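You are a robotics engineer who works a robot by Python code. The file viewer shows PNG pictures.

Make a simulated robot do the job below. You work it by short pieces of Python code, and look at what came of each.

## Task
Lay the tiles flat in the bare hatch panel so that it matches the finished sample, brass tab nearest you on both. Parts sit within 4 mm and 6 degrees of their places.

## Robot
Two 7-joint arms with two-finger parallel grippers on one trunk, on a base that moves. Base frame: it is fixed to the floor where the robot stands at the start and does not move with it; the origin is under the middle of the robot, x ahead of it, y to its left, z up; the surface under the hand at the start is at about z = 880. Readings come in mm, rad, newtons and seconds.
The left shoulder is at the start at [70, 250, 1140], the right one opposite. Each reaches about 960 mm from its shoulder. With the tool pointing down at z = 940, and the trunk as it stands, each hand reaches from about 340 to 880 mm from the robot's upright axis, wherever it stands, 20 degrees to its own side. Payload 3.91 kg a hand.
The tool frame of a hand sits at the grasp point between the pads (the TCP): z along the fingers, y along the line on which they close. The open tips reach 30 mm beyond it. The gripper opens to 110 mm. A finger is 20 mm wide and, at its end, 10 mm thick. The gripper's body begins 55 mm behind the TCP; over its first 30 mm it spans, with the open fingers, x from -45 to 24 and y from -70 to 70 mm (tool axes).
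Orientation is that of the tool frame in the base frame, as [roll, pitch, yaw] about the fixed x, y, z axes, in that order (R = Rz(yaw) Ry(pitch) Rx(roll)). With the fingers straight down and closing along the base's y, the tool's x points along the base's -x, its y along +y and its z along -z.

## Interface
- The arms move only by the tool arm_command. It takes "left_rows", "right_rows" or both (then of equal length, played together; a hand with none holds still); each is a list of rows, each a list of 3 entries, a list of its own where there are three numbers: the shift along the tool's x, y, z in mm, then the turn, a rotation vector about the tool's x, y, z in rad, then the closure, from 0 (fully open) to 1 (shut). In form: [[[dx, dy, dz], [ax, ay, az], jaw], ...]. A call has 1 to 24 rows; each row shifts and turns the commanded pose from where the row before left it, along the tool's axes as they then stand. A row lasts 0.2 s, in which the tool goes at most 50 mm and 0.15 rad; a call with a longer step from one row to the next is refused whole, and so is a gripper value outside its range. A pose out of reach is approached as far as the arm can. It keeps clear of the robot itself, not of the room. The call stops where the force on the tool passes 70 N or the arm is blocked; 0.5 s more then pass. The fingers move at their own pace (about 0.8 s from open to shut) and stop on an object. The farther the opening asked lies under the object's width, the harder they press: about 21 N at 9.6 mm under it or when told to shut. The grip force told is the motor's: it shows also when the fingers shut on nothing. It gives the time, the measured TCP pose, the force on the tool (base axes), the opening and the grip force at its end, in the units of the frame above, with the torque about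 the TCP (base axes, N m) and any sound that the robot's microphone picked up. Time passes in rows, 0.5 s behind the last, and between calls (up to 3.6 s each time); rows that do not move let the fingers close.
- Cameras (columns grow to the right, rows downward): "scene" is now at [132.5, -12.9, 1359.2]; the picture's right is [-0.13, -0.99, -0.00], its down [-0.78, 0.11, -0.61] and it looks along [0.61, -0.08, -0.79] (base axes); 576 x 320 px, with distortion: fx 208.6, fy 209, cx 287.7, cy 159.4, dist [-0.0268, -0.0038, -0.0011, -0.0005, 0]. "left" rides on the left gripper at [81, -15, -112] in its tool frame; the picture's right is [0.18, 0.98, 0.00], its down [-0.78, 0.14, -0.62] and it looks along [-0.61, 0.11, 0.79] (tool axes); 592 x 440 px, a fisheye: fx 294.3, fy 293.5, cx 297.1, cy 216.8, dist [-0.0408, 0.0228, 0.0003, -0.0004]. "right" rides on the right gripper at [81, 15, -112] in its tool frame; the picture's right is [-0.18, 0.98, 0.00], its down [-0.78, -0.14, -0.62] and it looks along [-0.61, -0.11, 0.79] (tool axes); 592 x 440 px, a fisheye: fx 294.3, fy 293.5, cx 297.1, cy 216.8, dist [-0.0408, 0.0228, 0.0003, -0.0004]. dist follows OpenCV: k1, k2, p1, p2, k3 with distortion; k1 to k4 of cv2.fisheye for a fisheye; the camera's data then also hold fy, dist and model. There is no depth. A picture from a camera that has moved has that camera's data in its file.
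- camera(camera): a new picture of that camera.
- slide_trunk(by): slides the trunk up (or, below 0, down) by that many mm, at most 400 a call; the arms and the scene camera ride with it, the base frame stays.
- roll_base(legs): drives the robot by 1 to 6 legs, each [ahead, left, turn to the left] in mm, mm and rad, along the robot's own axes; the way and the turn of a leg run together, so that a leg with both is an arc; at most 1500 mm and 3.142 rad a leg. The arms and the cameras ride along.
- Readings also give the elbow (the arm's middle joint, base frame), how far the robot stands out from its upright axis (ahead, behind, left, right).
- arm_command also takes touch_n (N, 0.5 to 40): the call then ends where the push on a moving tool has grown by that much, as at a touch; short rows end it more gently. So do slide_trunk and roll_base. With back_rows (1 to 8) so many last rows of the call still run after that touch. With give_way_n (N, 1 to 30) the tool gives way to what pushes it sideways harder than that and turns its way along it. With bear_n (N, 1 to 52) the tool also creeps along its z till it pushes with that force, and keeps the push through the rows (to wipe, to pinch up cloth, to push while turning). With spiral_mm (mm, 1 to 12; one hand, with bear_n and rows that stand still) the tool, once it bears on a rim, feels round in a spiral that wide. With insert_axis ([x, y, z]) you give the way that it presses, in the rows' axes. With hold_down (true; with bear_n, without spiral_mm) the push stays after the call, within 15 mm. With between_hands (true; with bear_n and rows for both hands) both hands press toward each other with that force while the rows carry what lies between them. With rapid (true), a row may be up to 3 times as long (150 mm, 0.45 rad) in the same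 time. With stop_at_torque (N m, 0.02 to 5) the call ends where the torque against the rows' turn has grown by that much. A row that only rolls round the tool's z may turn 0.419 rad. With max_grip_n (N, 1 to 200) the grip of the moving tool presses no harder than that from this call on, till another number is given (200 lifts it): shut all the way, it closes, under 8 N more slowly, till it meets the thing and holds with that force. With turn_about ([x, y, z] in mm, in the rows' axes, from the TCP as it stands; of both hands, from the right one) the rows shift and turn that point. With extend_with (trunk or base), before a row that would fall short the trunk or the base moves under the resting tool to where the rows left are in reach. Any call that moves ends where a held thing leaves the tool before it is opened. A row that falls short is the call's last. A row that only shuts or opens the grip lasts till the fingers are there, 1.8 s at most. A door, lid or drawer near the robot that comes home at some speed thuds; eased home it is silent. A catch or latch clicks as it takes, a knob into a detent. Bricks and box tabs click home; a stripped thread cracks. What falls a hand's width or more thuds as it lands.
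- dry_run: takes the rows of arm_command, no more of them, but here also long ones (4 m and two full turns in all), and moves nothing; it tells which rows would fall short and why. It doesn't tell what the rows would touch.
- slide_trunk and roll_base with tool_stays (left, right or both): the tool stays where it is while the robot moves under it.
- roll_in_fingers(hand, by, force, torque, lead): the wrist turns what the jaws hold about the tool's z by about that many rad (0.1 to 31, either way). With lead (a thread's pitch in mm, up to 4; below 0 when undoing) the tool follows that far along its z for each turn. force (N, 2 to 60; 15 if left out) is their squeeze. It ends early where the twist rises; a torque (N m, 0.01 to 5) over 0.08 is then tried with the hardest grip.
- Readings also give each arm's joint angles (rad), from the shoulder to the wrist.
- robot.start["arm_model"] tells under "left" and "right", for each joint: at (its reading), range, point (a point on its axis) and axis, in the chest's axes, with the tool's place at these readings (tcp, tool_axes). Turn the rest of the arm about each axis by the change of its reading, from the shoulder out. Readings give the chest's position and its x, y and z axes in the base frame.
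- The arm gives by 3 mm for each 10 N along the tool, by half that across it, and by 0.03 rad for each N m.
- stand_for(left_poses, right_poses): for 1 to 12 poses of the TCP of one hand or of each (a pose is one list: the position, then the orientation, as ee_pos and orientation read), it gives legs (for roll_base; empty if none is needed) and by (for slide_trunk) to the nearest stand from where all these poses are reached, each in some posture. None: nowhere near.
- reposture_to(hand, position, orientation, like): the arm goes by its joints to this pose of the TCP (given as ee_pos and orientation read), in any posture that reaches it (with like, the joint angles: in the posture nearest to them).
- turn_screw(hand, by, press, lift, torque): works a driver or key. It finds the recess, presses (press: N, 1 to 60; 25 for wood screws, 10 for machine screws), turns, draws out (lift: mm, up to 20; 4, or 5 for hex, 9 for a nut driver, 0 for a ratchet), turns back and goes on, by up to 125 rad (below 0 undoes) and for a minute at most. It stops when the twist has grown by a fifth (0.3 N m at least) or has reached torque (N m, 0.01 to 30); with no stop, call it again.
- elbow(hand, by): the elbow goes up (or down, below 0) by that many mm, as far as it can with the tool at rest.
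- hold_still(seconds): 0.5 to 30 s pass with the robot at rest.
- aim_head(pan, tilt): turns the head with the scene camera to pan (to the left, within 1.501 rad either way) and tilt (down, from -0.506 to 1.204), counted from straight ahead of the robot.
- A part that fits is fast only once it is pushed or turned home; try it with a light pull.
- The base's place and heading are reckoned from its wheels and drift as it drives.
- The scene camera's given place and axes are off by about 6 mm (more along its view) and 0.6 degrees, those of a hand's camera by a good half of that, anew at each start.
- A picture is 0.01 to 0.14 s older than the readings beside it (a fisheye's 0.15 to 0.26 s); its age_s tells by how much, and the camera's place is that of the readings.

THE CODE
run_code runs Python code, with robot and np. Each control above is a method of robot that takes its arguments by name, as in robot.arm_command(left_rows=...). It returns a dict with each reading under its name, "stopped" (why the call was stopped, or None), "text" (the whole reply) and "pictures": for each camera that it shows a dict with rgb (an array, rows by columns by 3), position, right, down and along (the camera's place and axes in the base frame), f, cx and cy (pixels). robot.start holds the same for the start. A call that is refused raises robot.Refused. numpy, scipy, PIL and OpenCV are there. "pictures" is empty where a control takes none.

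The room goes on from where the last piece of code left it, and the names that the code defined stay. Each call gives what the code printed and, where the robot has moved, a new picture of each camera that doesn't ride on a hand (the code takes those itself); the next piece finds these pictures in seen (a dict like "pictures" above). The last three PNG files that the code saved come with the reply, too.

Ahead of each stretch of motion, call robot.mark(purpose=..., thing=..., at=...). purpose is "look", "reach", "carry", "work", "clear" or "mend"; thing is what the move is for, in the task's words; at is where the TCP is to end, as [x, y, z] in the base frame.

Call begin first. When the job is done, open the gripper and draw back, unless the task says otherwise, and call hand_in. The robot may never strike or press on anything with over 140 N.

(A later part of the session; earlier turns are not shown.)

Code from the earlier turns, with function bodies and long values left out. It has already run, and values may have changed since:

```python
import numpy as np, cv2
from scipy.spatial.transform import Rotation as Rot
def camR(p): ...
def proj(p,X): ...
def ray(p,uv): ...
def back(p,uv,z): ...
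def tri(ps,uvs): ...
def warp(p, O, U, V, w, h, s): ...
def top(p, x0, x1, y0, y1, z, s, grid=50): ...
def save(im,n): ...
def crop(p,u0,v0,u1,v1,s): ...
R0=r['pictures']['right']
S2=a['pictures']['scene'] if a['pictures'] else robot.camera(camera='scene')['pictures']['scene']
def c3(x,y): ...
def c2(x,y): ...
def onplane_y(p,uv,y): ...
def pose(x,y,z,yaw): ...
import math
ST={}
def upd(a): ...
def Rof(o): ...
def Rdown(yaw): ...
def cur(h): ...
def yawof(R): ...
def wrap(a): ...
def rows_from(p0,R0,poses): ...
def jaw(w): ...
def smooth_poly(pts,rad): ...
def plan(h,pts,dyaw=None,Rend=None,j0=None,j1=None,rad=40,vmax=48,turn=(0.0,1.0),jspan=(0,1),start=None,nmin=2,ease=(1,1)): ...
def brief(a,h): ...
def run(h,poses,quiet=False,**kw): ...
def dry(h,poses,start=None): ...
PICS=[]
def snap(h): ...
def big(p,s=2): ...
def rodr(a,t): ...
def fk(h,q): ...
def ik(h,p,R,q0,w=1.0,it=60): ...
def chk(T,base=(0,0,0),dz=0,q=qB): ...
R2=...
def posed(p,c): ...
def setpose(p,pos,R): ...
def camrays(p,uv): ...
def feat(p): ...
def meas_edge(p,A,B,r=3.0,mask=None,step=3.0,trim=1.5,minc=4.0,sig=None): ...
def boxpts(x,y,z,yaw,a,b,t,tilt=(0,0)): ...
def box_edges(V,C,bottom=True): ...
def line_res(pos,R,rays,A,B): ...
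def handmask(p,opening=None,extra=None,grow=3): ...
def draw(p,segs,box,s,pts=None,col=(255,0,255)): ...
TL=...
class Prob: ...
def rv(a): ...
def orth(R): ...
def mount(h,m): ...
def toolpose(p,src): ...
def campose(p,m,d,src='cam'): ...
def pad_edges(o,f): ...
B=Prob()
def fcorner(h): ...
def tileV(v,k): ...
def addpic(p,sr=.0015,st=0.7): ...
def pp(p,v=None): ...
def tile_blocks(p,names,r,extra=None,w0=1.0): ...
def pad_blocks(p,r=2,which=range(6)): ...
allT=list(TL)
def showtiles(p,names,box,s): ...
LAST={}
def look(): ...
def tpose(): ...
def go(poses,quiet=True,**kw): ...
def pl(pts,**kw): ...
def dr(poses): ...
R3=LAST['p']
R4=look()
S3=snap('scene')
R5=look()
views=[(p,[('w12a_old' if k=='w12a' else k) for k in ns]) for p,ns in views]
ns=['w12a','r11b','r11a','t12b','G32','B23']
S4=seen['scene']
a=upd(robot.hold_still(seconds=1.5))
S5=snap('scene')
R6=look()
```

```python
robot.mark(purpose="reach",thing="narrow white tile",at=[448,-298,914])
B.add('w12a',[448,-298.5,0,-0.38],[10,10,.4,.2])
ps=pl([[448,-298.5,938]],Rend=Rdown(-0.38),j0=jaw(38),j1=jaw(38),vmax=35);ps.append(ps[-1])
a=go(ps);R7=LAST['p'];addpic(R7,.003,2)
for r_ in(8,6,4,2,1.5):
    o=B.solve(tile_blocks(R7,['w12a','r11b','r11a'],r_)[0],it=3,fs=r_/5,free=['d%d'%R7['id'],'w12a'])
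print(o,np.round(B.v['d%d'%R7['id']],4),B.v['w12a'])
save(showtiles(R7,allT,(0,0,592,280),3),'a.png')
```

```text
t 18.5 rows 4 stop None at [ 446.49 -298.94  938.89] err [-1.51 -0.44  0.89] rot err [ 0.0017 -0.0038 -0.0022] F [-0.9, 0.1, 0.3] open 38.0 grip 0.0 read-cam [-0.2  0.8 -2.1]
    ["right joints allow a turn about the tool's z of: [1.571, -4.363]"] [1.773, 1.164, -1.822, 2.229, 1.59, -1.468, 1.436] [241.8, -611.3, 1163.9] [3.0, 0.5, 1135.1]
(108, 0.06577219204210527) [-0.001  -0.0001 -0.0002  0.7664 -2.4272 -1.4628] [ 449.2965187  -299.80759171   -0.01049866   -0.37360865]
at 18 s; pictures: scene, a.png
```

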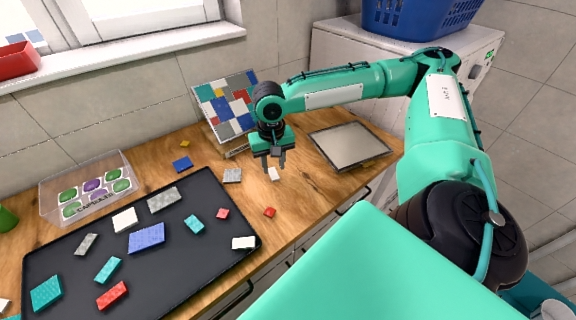

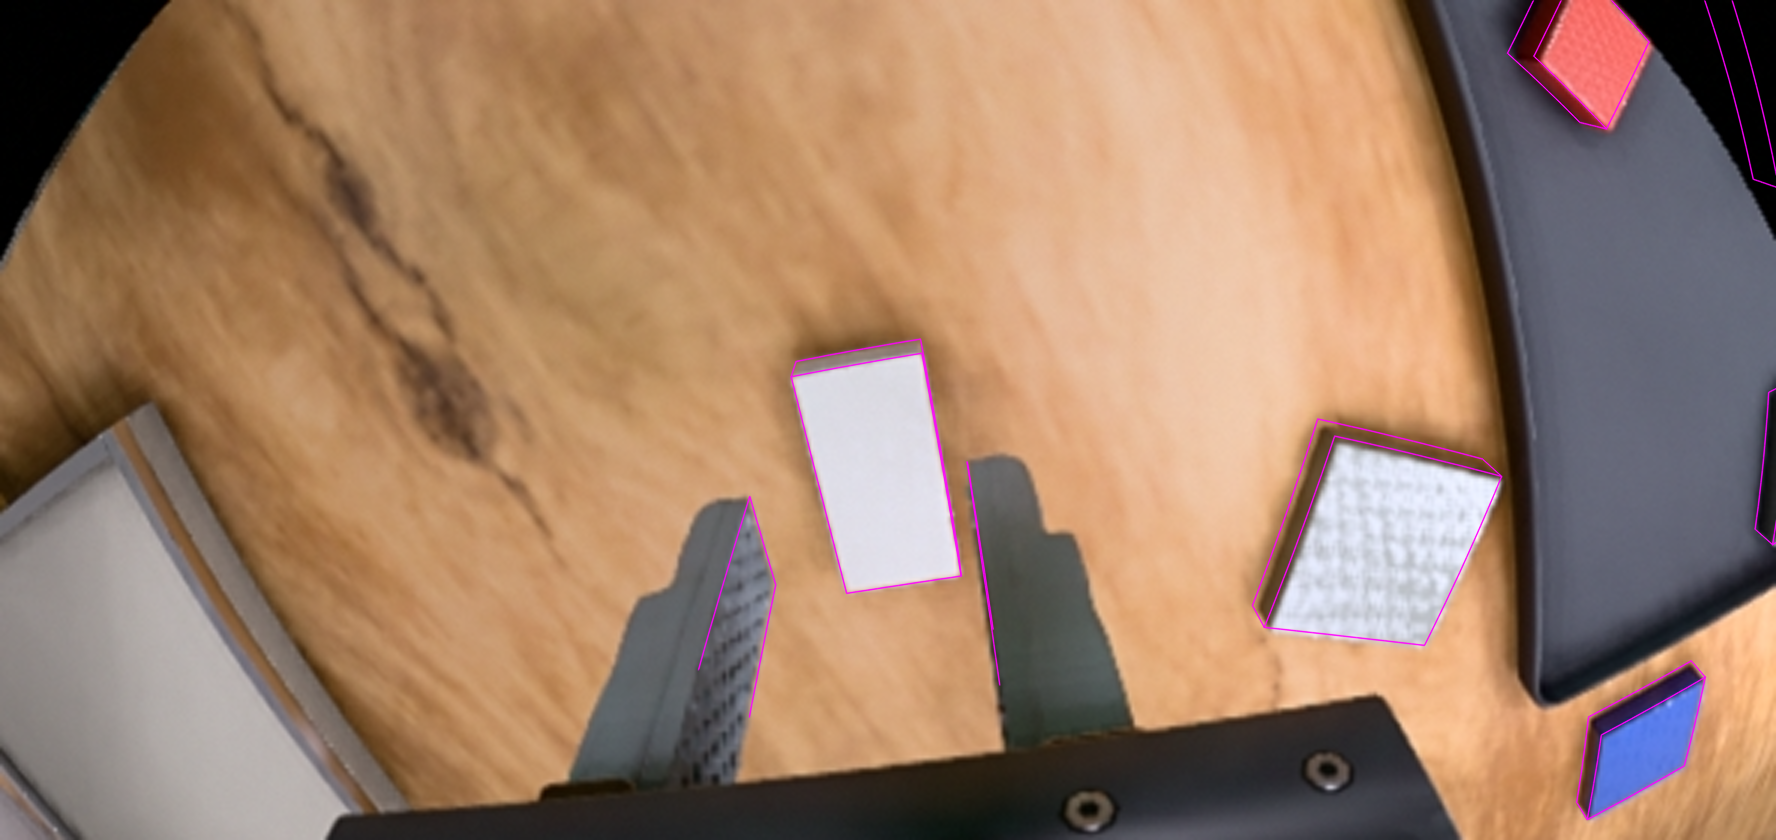

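```python
for p,_ in views:
    k='d%d'%p['id'];B.pr[k]=(np.zeros(6),np.array([.002]*3+[1.2]*3))
for p in(R5,R7): B.pr['d%d'%p['id']]=(np.zeros(6),np.array([.002]*3+[1.2]*3))
views+=[(R5,['r11b','r11a','t12b','G32','B23']),(R7,['w12a','r11a','G22a','B22'])]
B.pr['size']=(np.array([26,1.0,9.5]),np.array([.03,1,2]))
def bundle(views,rs=(2,1.5),extra=[]):
    for r_ in rs:
        bl=list(extra)
        for p,ns in views:
            bl+=tile_blocks(p,ns,r_,w0=0.6 if p['cam']=='scene' else 1)[0]
            if p['cam']!='scene': bl+=pad_blocks(p,which=range(6) if p['opening']>80 else range(4))
        print(B.solve(bl,it=3,fs=r_/5))
bundle(views,(2.5,2,1.5))
for k in B.v:
    if k not in TL: print(k,np.round(B.v[k],4),np.round(B.sd[k],3))
for p in(R0,R2,R5,R7):
    q=pp(p);print(p['id'],'vision',np.round(q['tcp'],1),'vis-cam',np.round(q['tcp']-toolpose(p,'cam')[0],1),'vis-read',np.round(q['tcp']-p['tcp'],1),np.round(Rot.from_matrix(q['Rt']@p['Rt'].T).as_rotvec(),4))
print(B.v['w12a'])
```

```text
(2876, 0.09059465835733761)
(2813, 0.08443571743461759)
(2788, 0.0816209281767653)
mleft [ 0.0016  0.0031 -0.0048  1.0516  2.1705  1.3253] [0.002 0.003 0.002 0.44  0.366 0.804]
mright [ 0.003   0.0047 -0.0043 -5.0885  3.8269  3.6325] [0.002 0.002 0.002 0.34  0.305 0.793]
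mscene [ 0.0031 -0.0041 -0.0093 -4.2295  0.2289  1.7257] [0.004 0.005 0.003 2.7   2.671 2.084]
pad [19.248  -0.1575 29.7452] [0.15  0.124 0.656]
size [26.0013  0.9189  9.1073] [0.029 0.124 0.313]
zg [886.5557 890.1917] [1.101 1.068]
d2 [-0.0004  0.0001  0.0006  0.2975 -0.4251  1.3149] [0.002 0.002 0.002 0.855 0.794 0.818]
d1 [-0.0001  0.0001 -0.0005  0.3502 -0.6686  0.268 ] [0.002 0.002 0.002 1.019 1.03  1.042]
d3 [ 0.0004  0.0006  0.0012 -0.5041  0.8493 -0.1752] [0.002 0.002 0.002 0.89  0.85  1.023]
d7 [ 0.0002 -0.0001 -0.0001  0.6682  1.7206  0.043 ] [0.002 0.002 0.001 0.637 0.603 0.684]
d4 [-0.0004  0.0001  0.0003  0.0364  0.0766 -0.2695] [0.002 0.002 0.002 1.063 1.068 1.092]
d6 [ 0.0001 -0.0003  0.      0.0124  0.0487  0.2241] [0.002 0.002 0.002 1.072 1.062 1.088]
d9 [0. 0. 0. 0. 0. 0.] [0.001 0.001 0.001 0.7   0.7   0.7  ]
d10 [-0.  0. -0. -0. -0. -0.] [0.003 0.003 0.003 2.    2.    2.   ]
d11 [0. 0. 0. 0. 0. 0.] [0.001 0.001 0.001 0.7   0.7   0.7  ]
d12 [-0.0008  0.0007  0.0001 -0.8521 -0.562  -0.1624] [0.002 0.002 0.001 0.616 0.573 0.66 ]
d13 [0. 0. 0. 0. 0. 0.] [0.001 0.001 0.001 0.7   0.7   0.7  ]
d14 [0. 0. 0. 0. 0. 0.] [0.001 0.001 0.001 0.7   0.7   0.7  ]
d15 [0. 0. 0. 0. 0. 0.] [0.003 0.003 0.003 2.    2.    2.   ]
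d16 [-0.0004 -0.0002 -0.0001 -0.164  -1.534  -1.1301] [0.002 0.002 0.002 0.702 0.667 0.704]
3 vision [ 349.4 -412.  1196.8] vis-cam [-0.5  0.8 -0.2] vis-read [ 0.8 -0.3 -1.7] [-0.0011 -0.0003  0.0012]
7 vision [ 409.3 -221.1 1049.5] vis-cam [0.7 1.7 0. ] vis-read [ 0.5 -0.1 -1.3] [-0.0004  0.0014 -0.0004]
12 vision [ 411.2 -217.1  938.6] vis-cam [-0.9 -0.6 -0.2] vis-read [-0.5 -1.5 -0.1] [0.0009 0.0002 0.0014]
16 vision [ 446.3 -300.5  937.8] vis-cam [-0.2 -1.5 -1.1] vis-read [ 0.  -2.4  1. ] [ 0.0018 -0.0042 -0.0008]
[ 449.31656274 -299.55585847    0.04758242   -0.37471295]
at 18 s; pictures: none, as the robot has not moved
```

```python
def tpose():
    if LAST.get('t')!=ST['time_s']: look()
    q=pp(LAST['p']); return q['tcp'],q['Rt']
x,y,dz,yw=B.v['w12a']; zt=B.v['zg'][0]+dz
T,R=tpose()
zg=zt+B.v['pad'][2]-4
ps=[([x,y,T[2]-9],Rdown(yw),jaw(38)),([x,y,zg+5],Rdown(yw),jaw(38)),([x,y,zg],Rdown(yw),jaw(38)),([x,y,zg],Rdown(yw),jaw(38)),([x,y,zg],Rdown(yw),jaw(18))]
a=go(ps);R8=LAST['p'];addpic(R8,.002,1.2)
for r_ in(6,4,2,1.5):
    o=B.solve(tile_blocks(R8,['w12a','r11a','G22a','B22'],r_)[0],it=3,fs=r_/5,free=['d%d'%R8['id']])
print(o,np.round(B.v['d%d'%R8['id']],4),tpose()[0],[x,y,zg])
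save(showtiles(R8,allT,(0,0,592,280),3),'a.png');save(np.hstack([crop(R8,230,100,370,260,6),showtiles(R8,allT,(230,100,370,260),6)]),'b.png')
```

```text
t 19.8 rows 5 stop None at [ 448.58 -299.18  914.64] err [-0.74  0.37  2.29] rot err [-0.0021 -0.0021 -0.0034] F [-0.5, 1.7, 2.4] open 24.6 grip 13.9 read-cam [ 0.2  2.3 -0.9]
    ["right joints allow a turn about the tool's z of: [1.571, -4.363]"] [1.723, 1.15, -1.84, 2.217, 1.538, -1.429, 1.436] [248.1, -607.3, 1157.2] [2.7, 0.5, 1135.2]
(167, 0.11599433971365711) [-0.001   0.001   0.0029 -0.5651  0.8668 -0.5721] [ 448.01244145 -298.31575451  914.06977128] [np.float64(449.3165627386971), np.float64(-299.5558584650736), np.float64(912.3484969213221)]
at 20 s; pictures: scene, a.png, b.png
```

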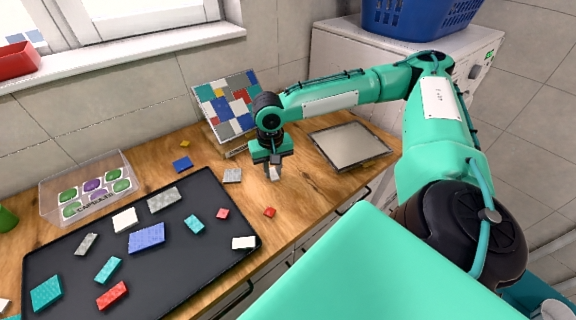

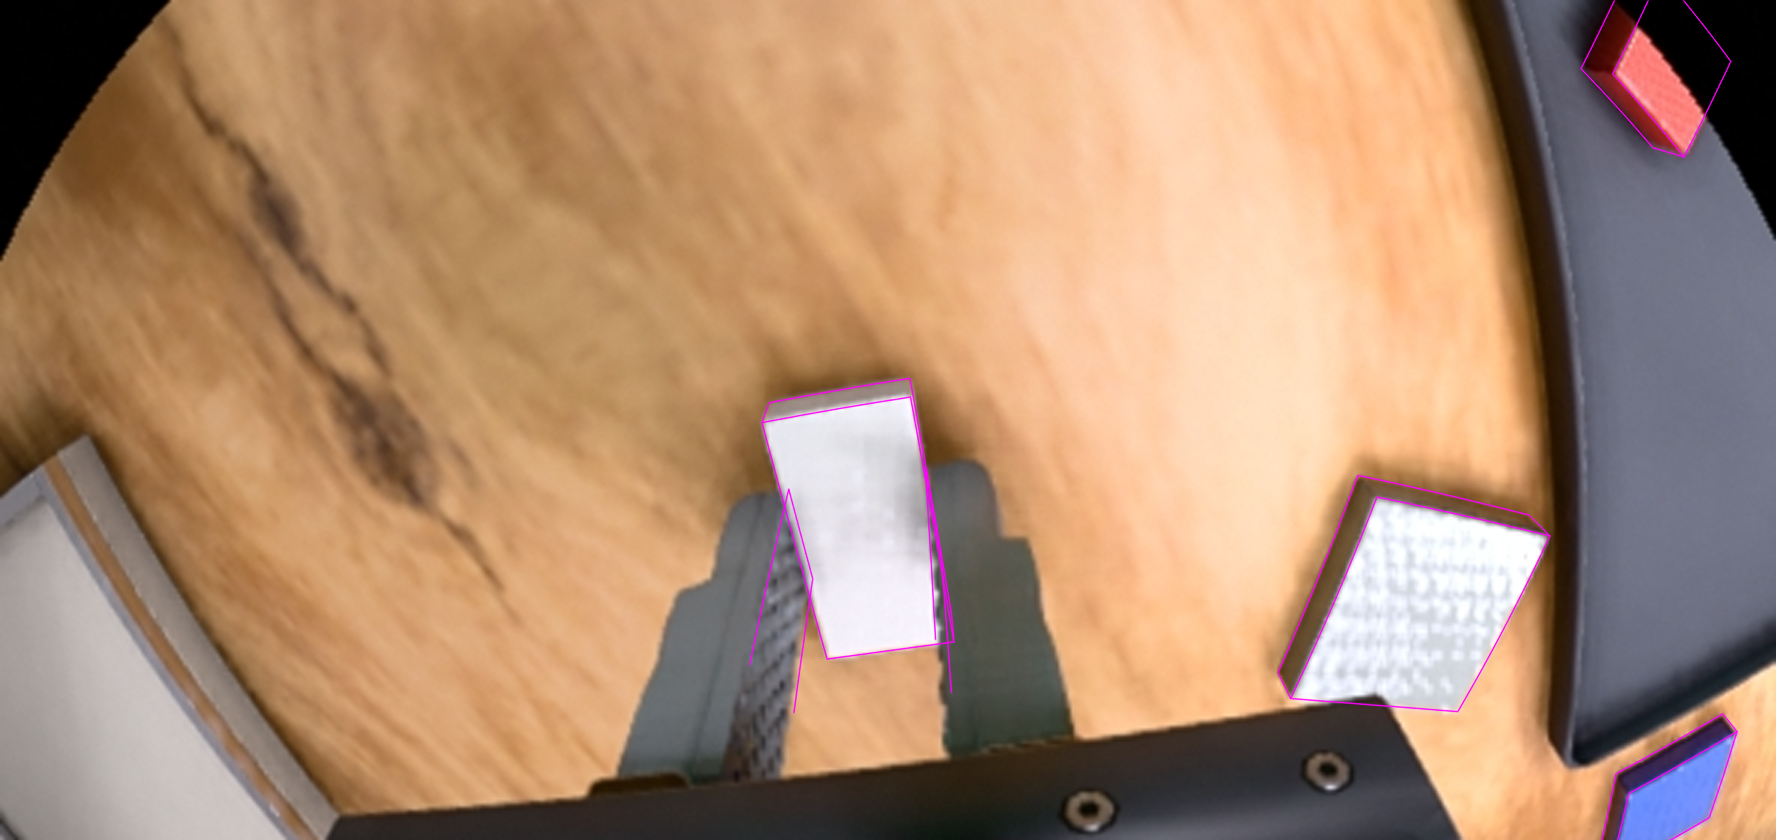

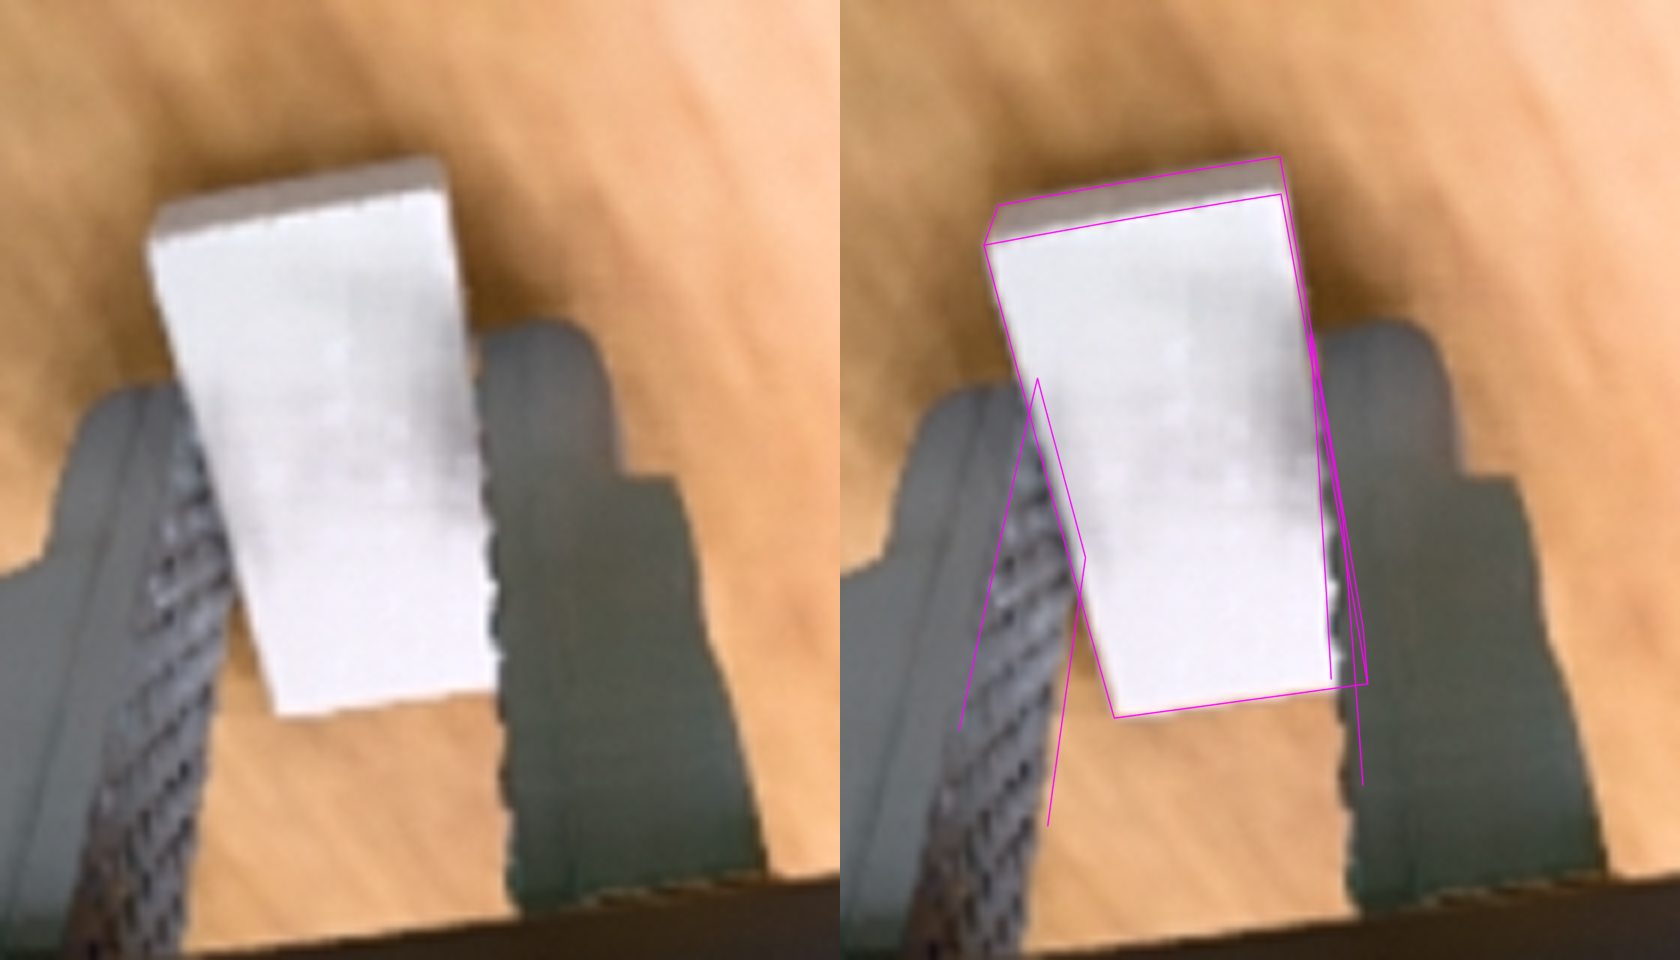

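```python
def settle(s=0.5):
    a=upd(robot.hold_still(seconds=s)); p=look(); addpic(p,.002,1.2); return a,p
a,R9=settle()
print(a['time_s'],a['right_ft_force'],a['right_opening'],a['right_ee_pos'],toolpose(R9,'cam')[0])
for r_ in(6,4,2,1.5):
    o=B.solve(tile_blocks(R9,['r11a','G22a','B22'],r_)[0],it=3,fs=r_/5,free=['d%d'%R9['id']])
print(o,np.round(B.v['d%d'%R9['id']],4),tpose()[0])
# held tile in the tool frame: x, y, z of its top's middle, yaw, pitch
def heldV(hv,a_,b_):
    x,y,z,yw,pt=hv;P_,G_,t=B.v['size'];a=a_*P_-G_;b=b_*P_-G_
    c=np.array([[a,b,0],[-a,b,0],[-a,-b,0],[a,-b,0]])/2.
    return np.vstack([c,c+[0,0,t]])@(rv([0,0,yw])@rv([0,pt,0])).T+[x,y,z]
def held_blocks(p,key,a_,b_,r):
    feat(p);q=setpose(p,*mount('right',B.v['mright']));V=heldV(B.v[key],a_,b_);obs=[];pts=[]
    # mask of the fingers only
    o=(b_*26-1)/2;m=np.zeros((440,592),np.uint8)
    for s in(1,-1):
        W=np.array([[x,s*y,z] for x in(-11,11) for y in(o,o+12) for z in(30,0,-30,-56)],float)
        cv2.fillConvexPoly(m,cv2.convexHull(np.round(proj(q,W)).astype(np.int32)),1)
    mk=cv2.dilate(m,np.ones((5,5),np.uint8))>0
    for i,j,kind in box_edges(V,q['position']):
        if kind=='ver': continue
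        if kind=='bot' and (i,j)!=(7,4): continue
        side=(i%4,j%4) in((0,1),(2,3))
        uv,g=meas_edge(q,V[i],V[j],r=r,mask=None if (i,j)==(2,3) else mk,step=2.5)
        if len(uv): obs.append((i,j,camrays(p,uv),0.5 if kind=='bot' else 1));pts+=list(uv)
    def fn(v):
        t,R=mount('right',v['mright']);V=heldV(v[key],a_,b_)
        return np.concatenate([w*line_res(t,R,ry,V[i],V[j]) for i,j,ry,w in obs])
    return [([key,'mright','size'],fn,1.5)],pts
def fit_held(p,a_,b_,z0=26.5,x0=0,key='held'):
    B.add(key,[x0,0,z0,0,0],[3,0.6,1.5,.01,.02])
    for r_ in(4,3,2,1.5):
        bl,pts=held_blocks(p,key,a_,b_,r_);o=B.solve(bl,it=3,fs=r_/5,free=[key])
    q=setpose(p,*mount('right',B.v['mright']));V=heldV(B.v[key],a_,b_)
    print('held',o,np.round(B.v[key],3),np.round(B.sd[key],3))
    return q,[(V[i],V[j]) for i,j,_ in box_edges(V,q['position'])],pts
q,segs,pts=fit_held(R9,2,1)
save(np.hstack([crop(R9,230,100,370,260,6),draw(q,segs+pad_edges(25,B.v['pad']),(230,100,370,260),6,pts)]),'b.png')
```

```text
20.3 [-0.4, 0.8, 2.9] 24.6 [448.9, -297.0, 913.7] [ 448.72337857 -299.22987802  914.62477644]
(116, 0.07400541258148097) [-0.0006  0.0007  0.0005 -0.5256  1.0243 -0.8924] [ 448.19775026 -298.20553706  913.73233482]
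held (84, 0.1687783297712641) [-1.025 -0.173 26.825 -0.007 -0.006] [0.308 0.142 0.621 0.004 0.009]
at 20 s; pictures: scene, b.png
```

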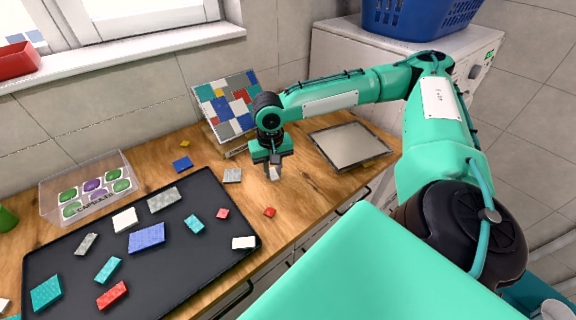

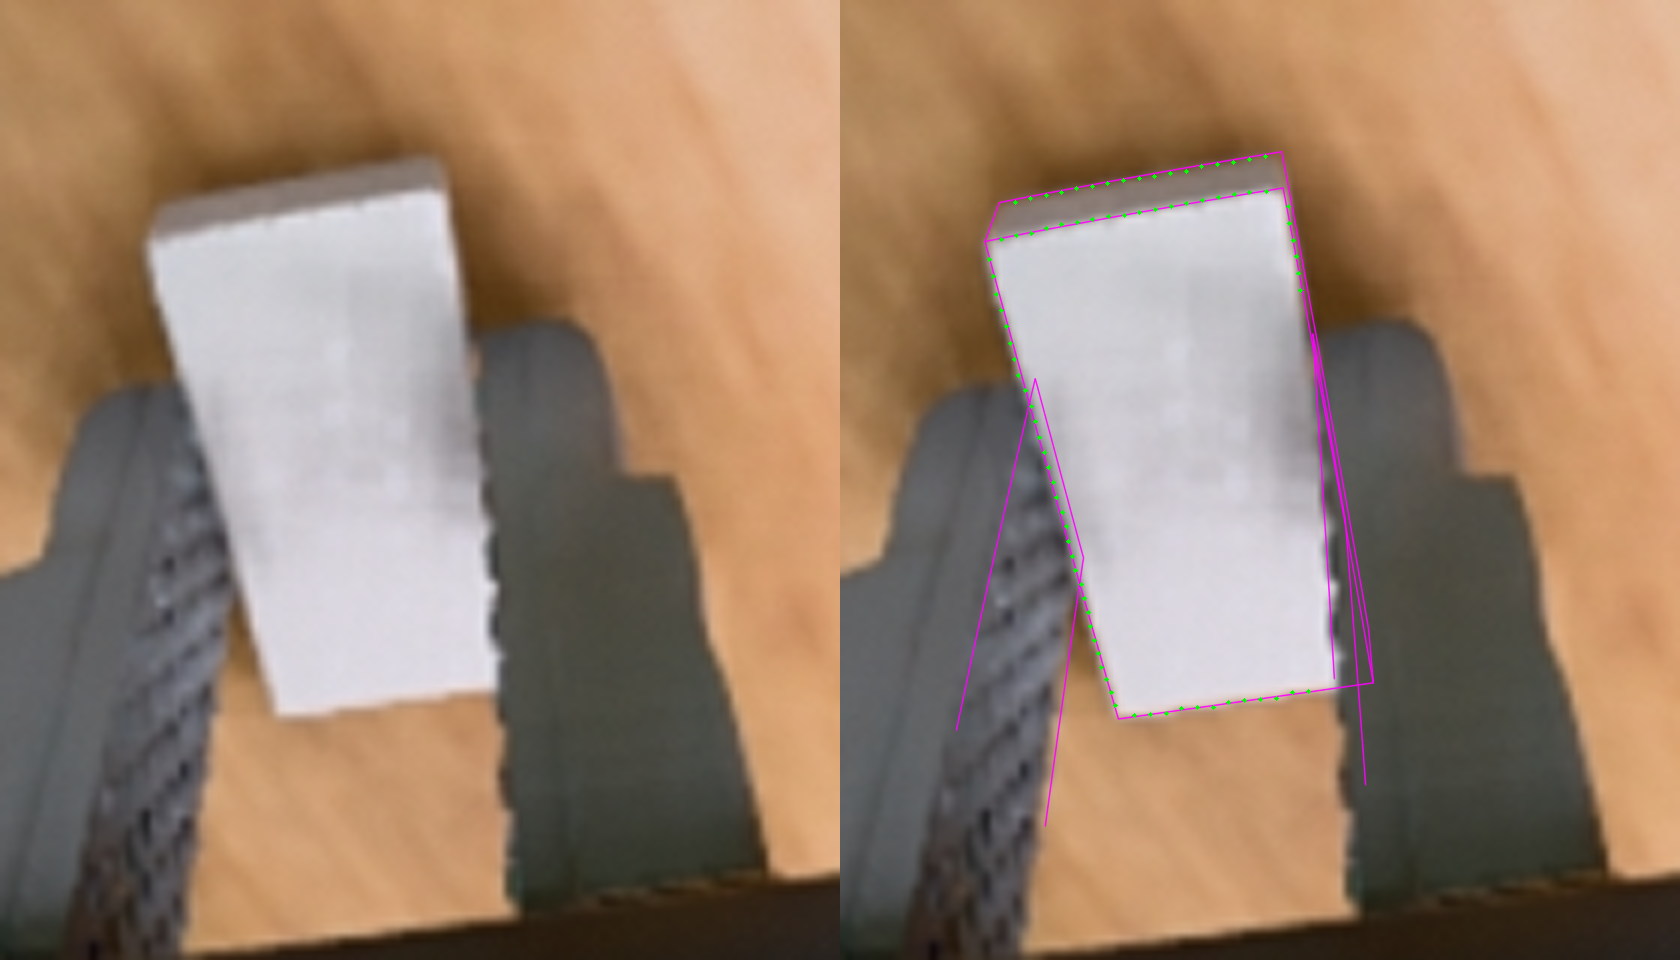

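```python
save(np.hstack([crop(R7,0,120,150,330,5),crop(R2,0,120,150,330,5)]),'a.png')
save(np.hstack([top(pp(R0),220,540,-760,-420,890,2.6),top(pp(S5),220,540,-760,-420,890,2.6)]),'b.png')
```

```text
at 20 s; pictures: a.png, b.png
```

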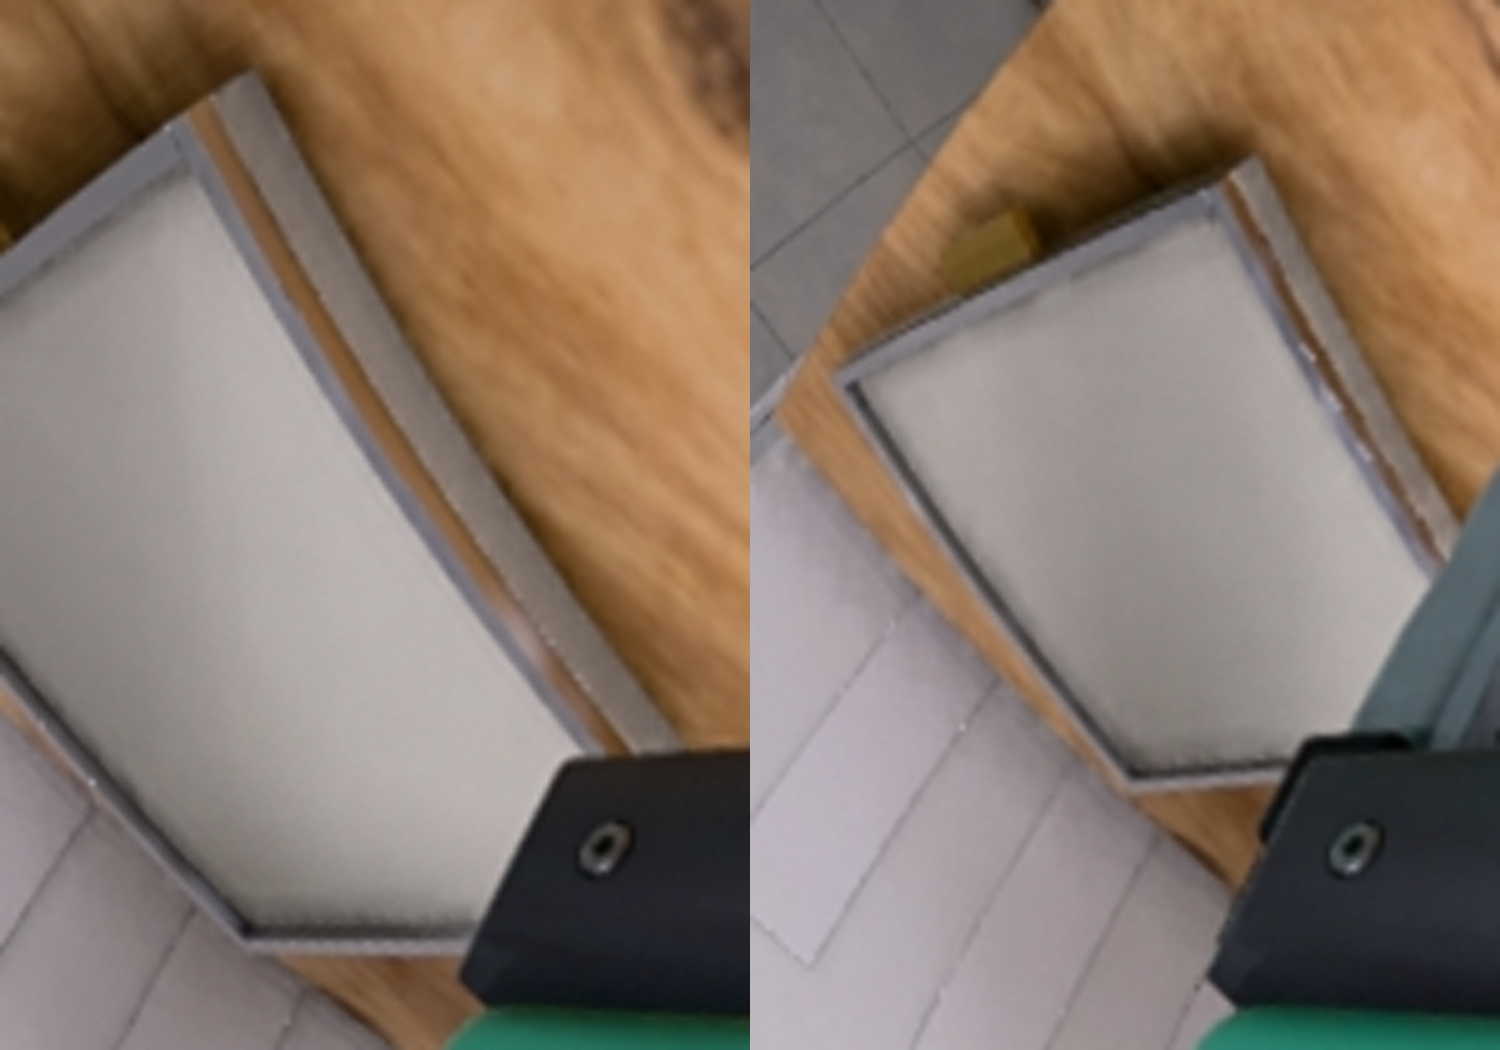

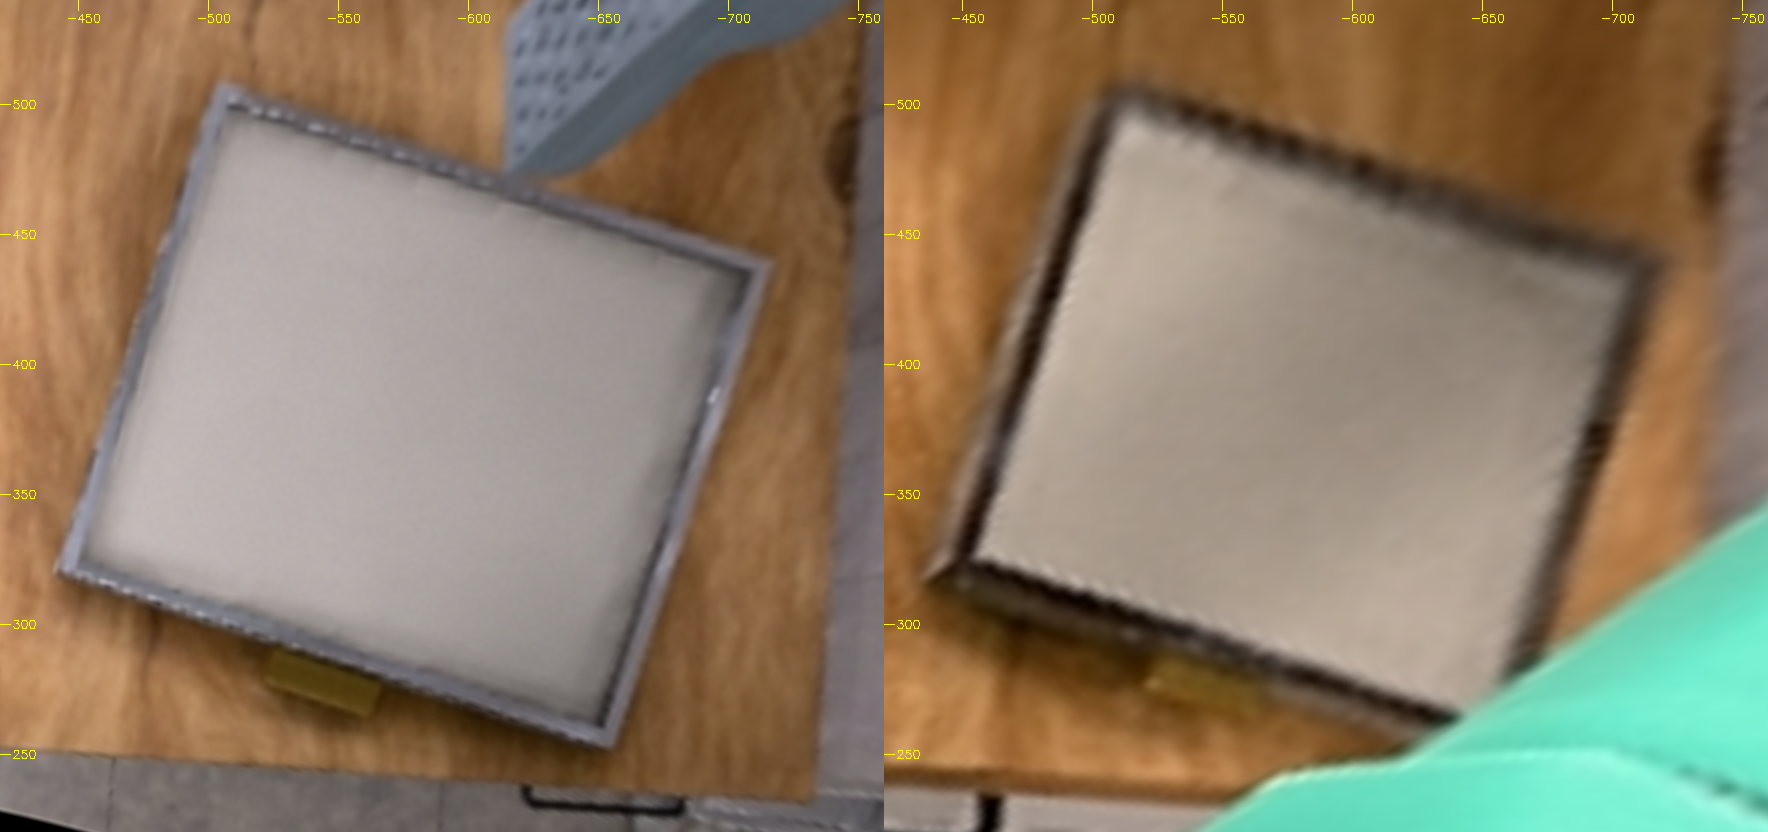

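```python
q7,q0_,q2=pp(R7),pp(R0),pp(R2)
def c5(x,y): return np.array([(x+.5)/5-.5,120+(y+.5)/5-.5])
def c6(x,y): return np.array([110+(x+.5)/6-.5,35+(y+.5)/6-.5])
print('near-left top outer',tri([q7,q0_,q2],[c5(188,113),c6(958,178),c5(1222-750,178)]))
print('bottom',back(q7,c5(253,72),877.5),back(q2,c5(1256-750,156),877.5))
print('far-right top outer',tri([q7,q0_,q2],[c5(245,953),c6(162,824),c5(1128-750,793)]))
print('near-right top outer',tri([q0_,q2],[c6(103,172),c5(833-750,375)]))
X=back(q7,c5(253,72),877.5)
for nm,c in(('mid',(215,95)),('top',(188,113))):
    r_=ray(q7,c5(*c));t=np.linalg.norm(X[:2]-q7['position'][:2])/np.linalg.norm(r_[:2]);print(nm,q7['position']+t*r_)
```

```text
near-left top outer (array([ 320.38923869, -441.42076472,  896.49789752]), [array([ 0.2, -1. ]), array([-0. ,  0.3]), array([-0.3,  0.3])])
bottom [ 320.18313752 -446.14346934  877.5       ] [ 321.49884674 -445.42982587  877.5       ]
far-right top outer (array([ 435.64803074, -708.86869454,  899.50583488]), [array([0.1, 0.1]), array([-0. , -0.1]), array([0. , 0.1])])
near-right top outer (array([ 253.21742804, -651.85268267,  894.95147945]), [array([0. , 0.1]), array([-0.1, -0.1])])
mid [ 319.68146913 -445.97937029  887.03112075]
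top [ 319.49885807 -445.91927507  893.69229431]
at 20 s; pictures: none, as the robot has not moved
```

```python
lib7=r'''
def PF(v):
    cx,cy,ps_=v['pan'];return np.array([cx,cy,0.]),np.array([[math.sin(ps_),math.cos(ps_),0],[-math.cos(ps_),math.sin(ps_),0],[0,0,1]])
def p2w(v,X):
    """panel axes: u to the right, v away from the tab, z as in the base frame"""
    O,R=PF(v);return np.asarray(X,float)@R.T+O
def w2p(v,X):
    O,R=PF(v);return (np.asarray(X,float)-O)@R
def panV(v):
    cl,w,hr,hb=v['frm'];zt=v['zrim'][0];P_=v['size'][0];a=4*P_+cl;b=3.5*P_+cl
    c=np.array([[1,1],[-1,1],[-1,-1],[1,-1]],float)
    rings=[np.c_[c*[a+o,b+o],np.full(4,z)] for o,z in((0,zt),(w,zt),(0,zt-hr),(w,zt-hr),(w,zt-hr-hb))]
    return p2w(v,np.vstack(rings))
def pan_edges(V,C):
    cen=V[:4].mean(0);out=[]
    for i in range(4):
        j=(i+1)%4;m=(V[i]+V[j])/2;n=m-cen;n/=np.linalg.norm(n)
        out+=[(i,j,'in'),(i+4,j+4,'out')]
        if n@(C-m)<-25: out.append((i+8,j+8,'inb'))
        if n@(C-m)>35: out+=[(i+12,j+12,'mid'),(i+16,j+16,'bot')]
    return out
def pan_blocks(p,r,mk=None,kinds=('in','out','inb','mid','bot'),w0=1.0):
    feat(p);q=pp(p);V=panV(B.v);obs=[];pts=[]
    if mk is None: mk=handmask(q)
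    for i,j,kind in pan_edges(V,q['position']):
        if kind not in kinds: continue
        for f0,f1 in((0,.33),(.33,.66),(.66,1)):
            uv,g=meas_edge(q,V[i]+f0*(V[j]-V[i]),V[i]+f1*(V[j]-V[i]),r=r,mask=mk,step=4)
            if len(uv): obs.append((i,j,camrays(p,uv),{'in':1,'out':1,'inb':.5,'mid':.7,'bot':.5}[kind]));pts+=list(uv)
    if not obs: return [],pts
    def fn(v):
        pos,R=campose(p,v['m'+p['cam']],v['d%d'%p['id']]);V=panV(v)
        return np.concatenate([w*line_res(pos,R,ry,V[i],V[j]) for i,j,ry,w in obs])
    return [(['m'+p['cam'],'d%d'%p['id'],'pan','frm','zrim','size'],fn,w0*0.8)],pts
def pansegs(p):
    q=pp(p);V=panV(B.v);return [(V[i],V[j]) for i,j,_ in pan_edges(V,q['position'])]
'''
open('lib7.py','w').write(lib7); exec(lib7)
B.add('pan',[378,-577,-0.305],[5,5,.05]);B.add('frm',[0.5,4.5,7,11],[1.5,1.5,3,3]);B.add('zrim',[896],[3])
pv=[R0,R2,R5,R7,R9]
for r_ in(2.5,2,1.5,1.5,1.2):
    bl=sum([pan_blocks(p,r_)[0] for p in pv],[])
    o=B.solve(bl,it=3,fs=r_/5,free=['pan','frm','zrim'])
print(o,[(k,np.round(B.v[k],4),np.round(B.sd[k],3)) for k in('pan','frm','zrim')])
save(np.hstack([draw(pp(p),pansegs(p),(0,120,150,330),5,pan_blocks(p,1.5)[1]) for p in(R7,R2)]),'a.png')
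save(draw(pp(R0),pansegs(R0),(110,35,290,200),6,pan_blocks(R0,1.5)[1]),'b.png')
```

```text
(878, 0.16730809052411644) [('pan', array([ 378.5282, -576.3086,   -0.3155]), array([0.218, 0.344, 0.002])), ('frm', array([ 0.2121,  5.9708,  5.5656, 11.1402]), array([0.21 , 0.25 , 0.281, 0.399])), ('zrim', array([897.5618]), array([0.257]))]
at 20 s; pictures: a.png, b.png
```

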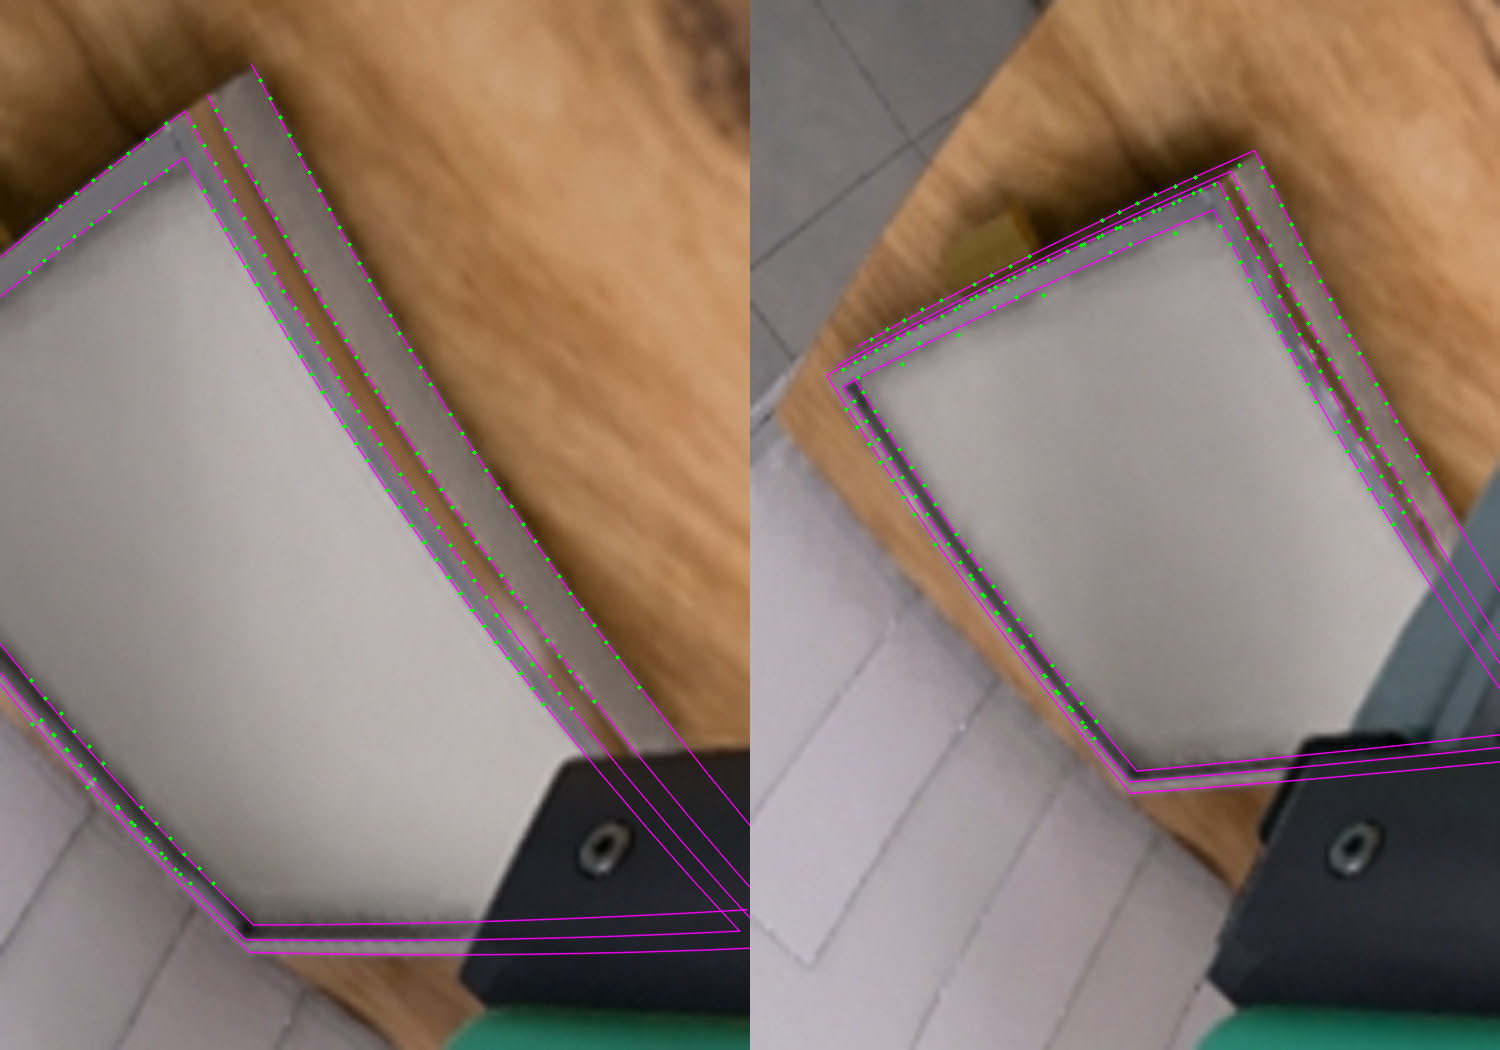

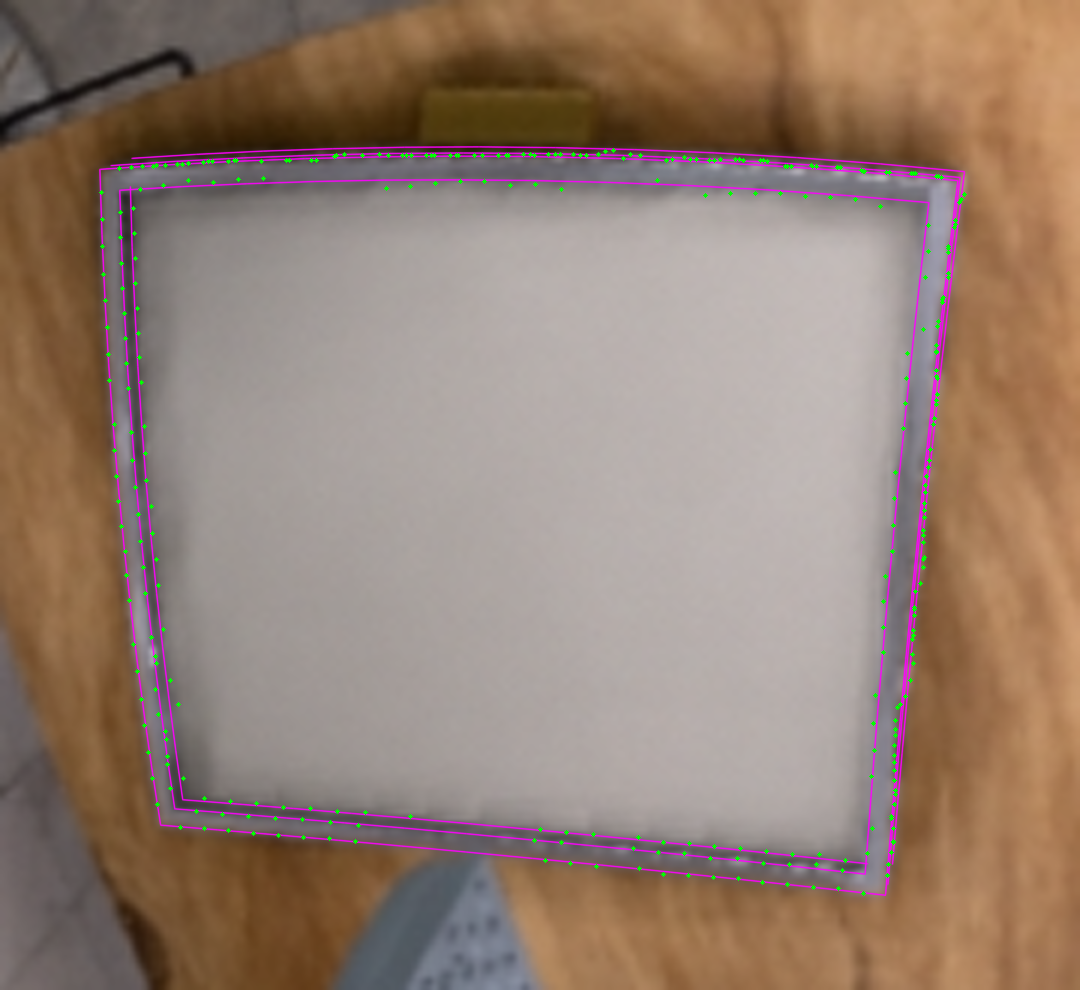

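```python
def cell(c,r,w,h): return np.array([(c+w/2-4)*26.,(r+h/2-3.5)*26.])
def place_pose(uv,ztop,k=0,hv=None,dyaw=0):
    """tool pose that puts the held tile's top middle at panel (u,v), height ztop; k quarter turns from 'camera at the tab side'"""
    hv=B.v['held'] if hv is None else hv
    R=Rdown(B.v['pan'][2]+k*math.pi/2+hv[3]+dyaw);X=p2w(B.v,[uv[0],uv[1],ztop])
    return X-R@hv[:3],R
ZT=B.v['zrim'][0]+3.3
uv=cell(2,0,1,2)
Pp,Rp=place_pose(uv+[0,1.5],ZT+9+8)
robot.mark(purpose="carry",thing="narrow white tile",at=[float(x) for x in place_pose(uv,ZT)[0]])
T,R=tpose()
ps=pl([[T[0],T[1],975],[Pp[0],Pp[1],975],Pp],Rend=Rp,j0=jaw(18),j1=jaw(18),rad=25,turn=(0.1,0.8),vmax=42);ps+=[ps[-1]]*2
print(dr(ps))
a=go(ps);R10=LAST['p'];addpic(R10,.002,1.2)
q,segs,pts=fit_held(R10,2,1)
save(draw(pp(R10),pansegs(R10),(0,0,592,300),3),'a.png')
```

```text
every row is in reach
t 23.6 rows 12 stop None at [ 331.66 -516.86  944.67] err [ 2.31  2.18 -0.01] rot err [-0.0013  0.0025 -0.0063] F [-0.5, -0.8, -0.4] open 24.6 grip 13.7 read-cam [1.4 1.  0.5]
    ["right joints allow a turn about the tool's z of: [2.269, -3.665]"] [1.829, 1.85, -1.775, 2.239, 1.541, -1.653, 0.723] [-17.8, -637.4, 1107.6] [1.7, -0.9, 1134.4]
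held (85, 0.16067756790968224) [-1.139 -0.106 27.146 -0.011 -0.009] [0.307 0.141 0.616 0.004 0.009]
at 24 s; pictures: scene, a.png
```

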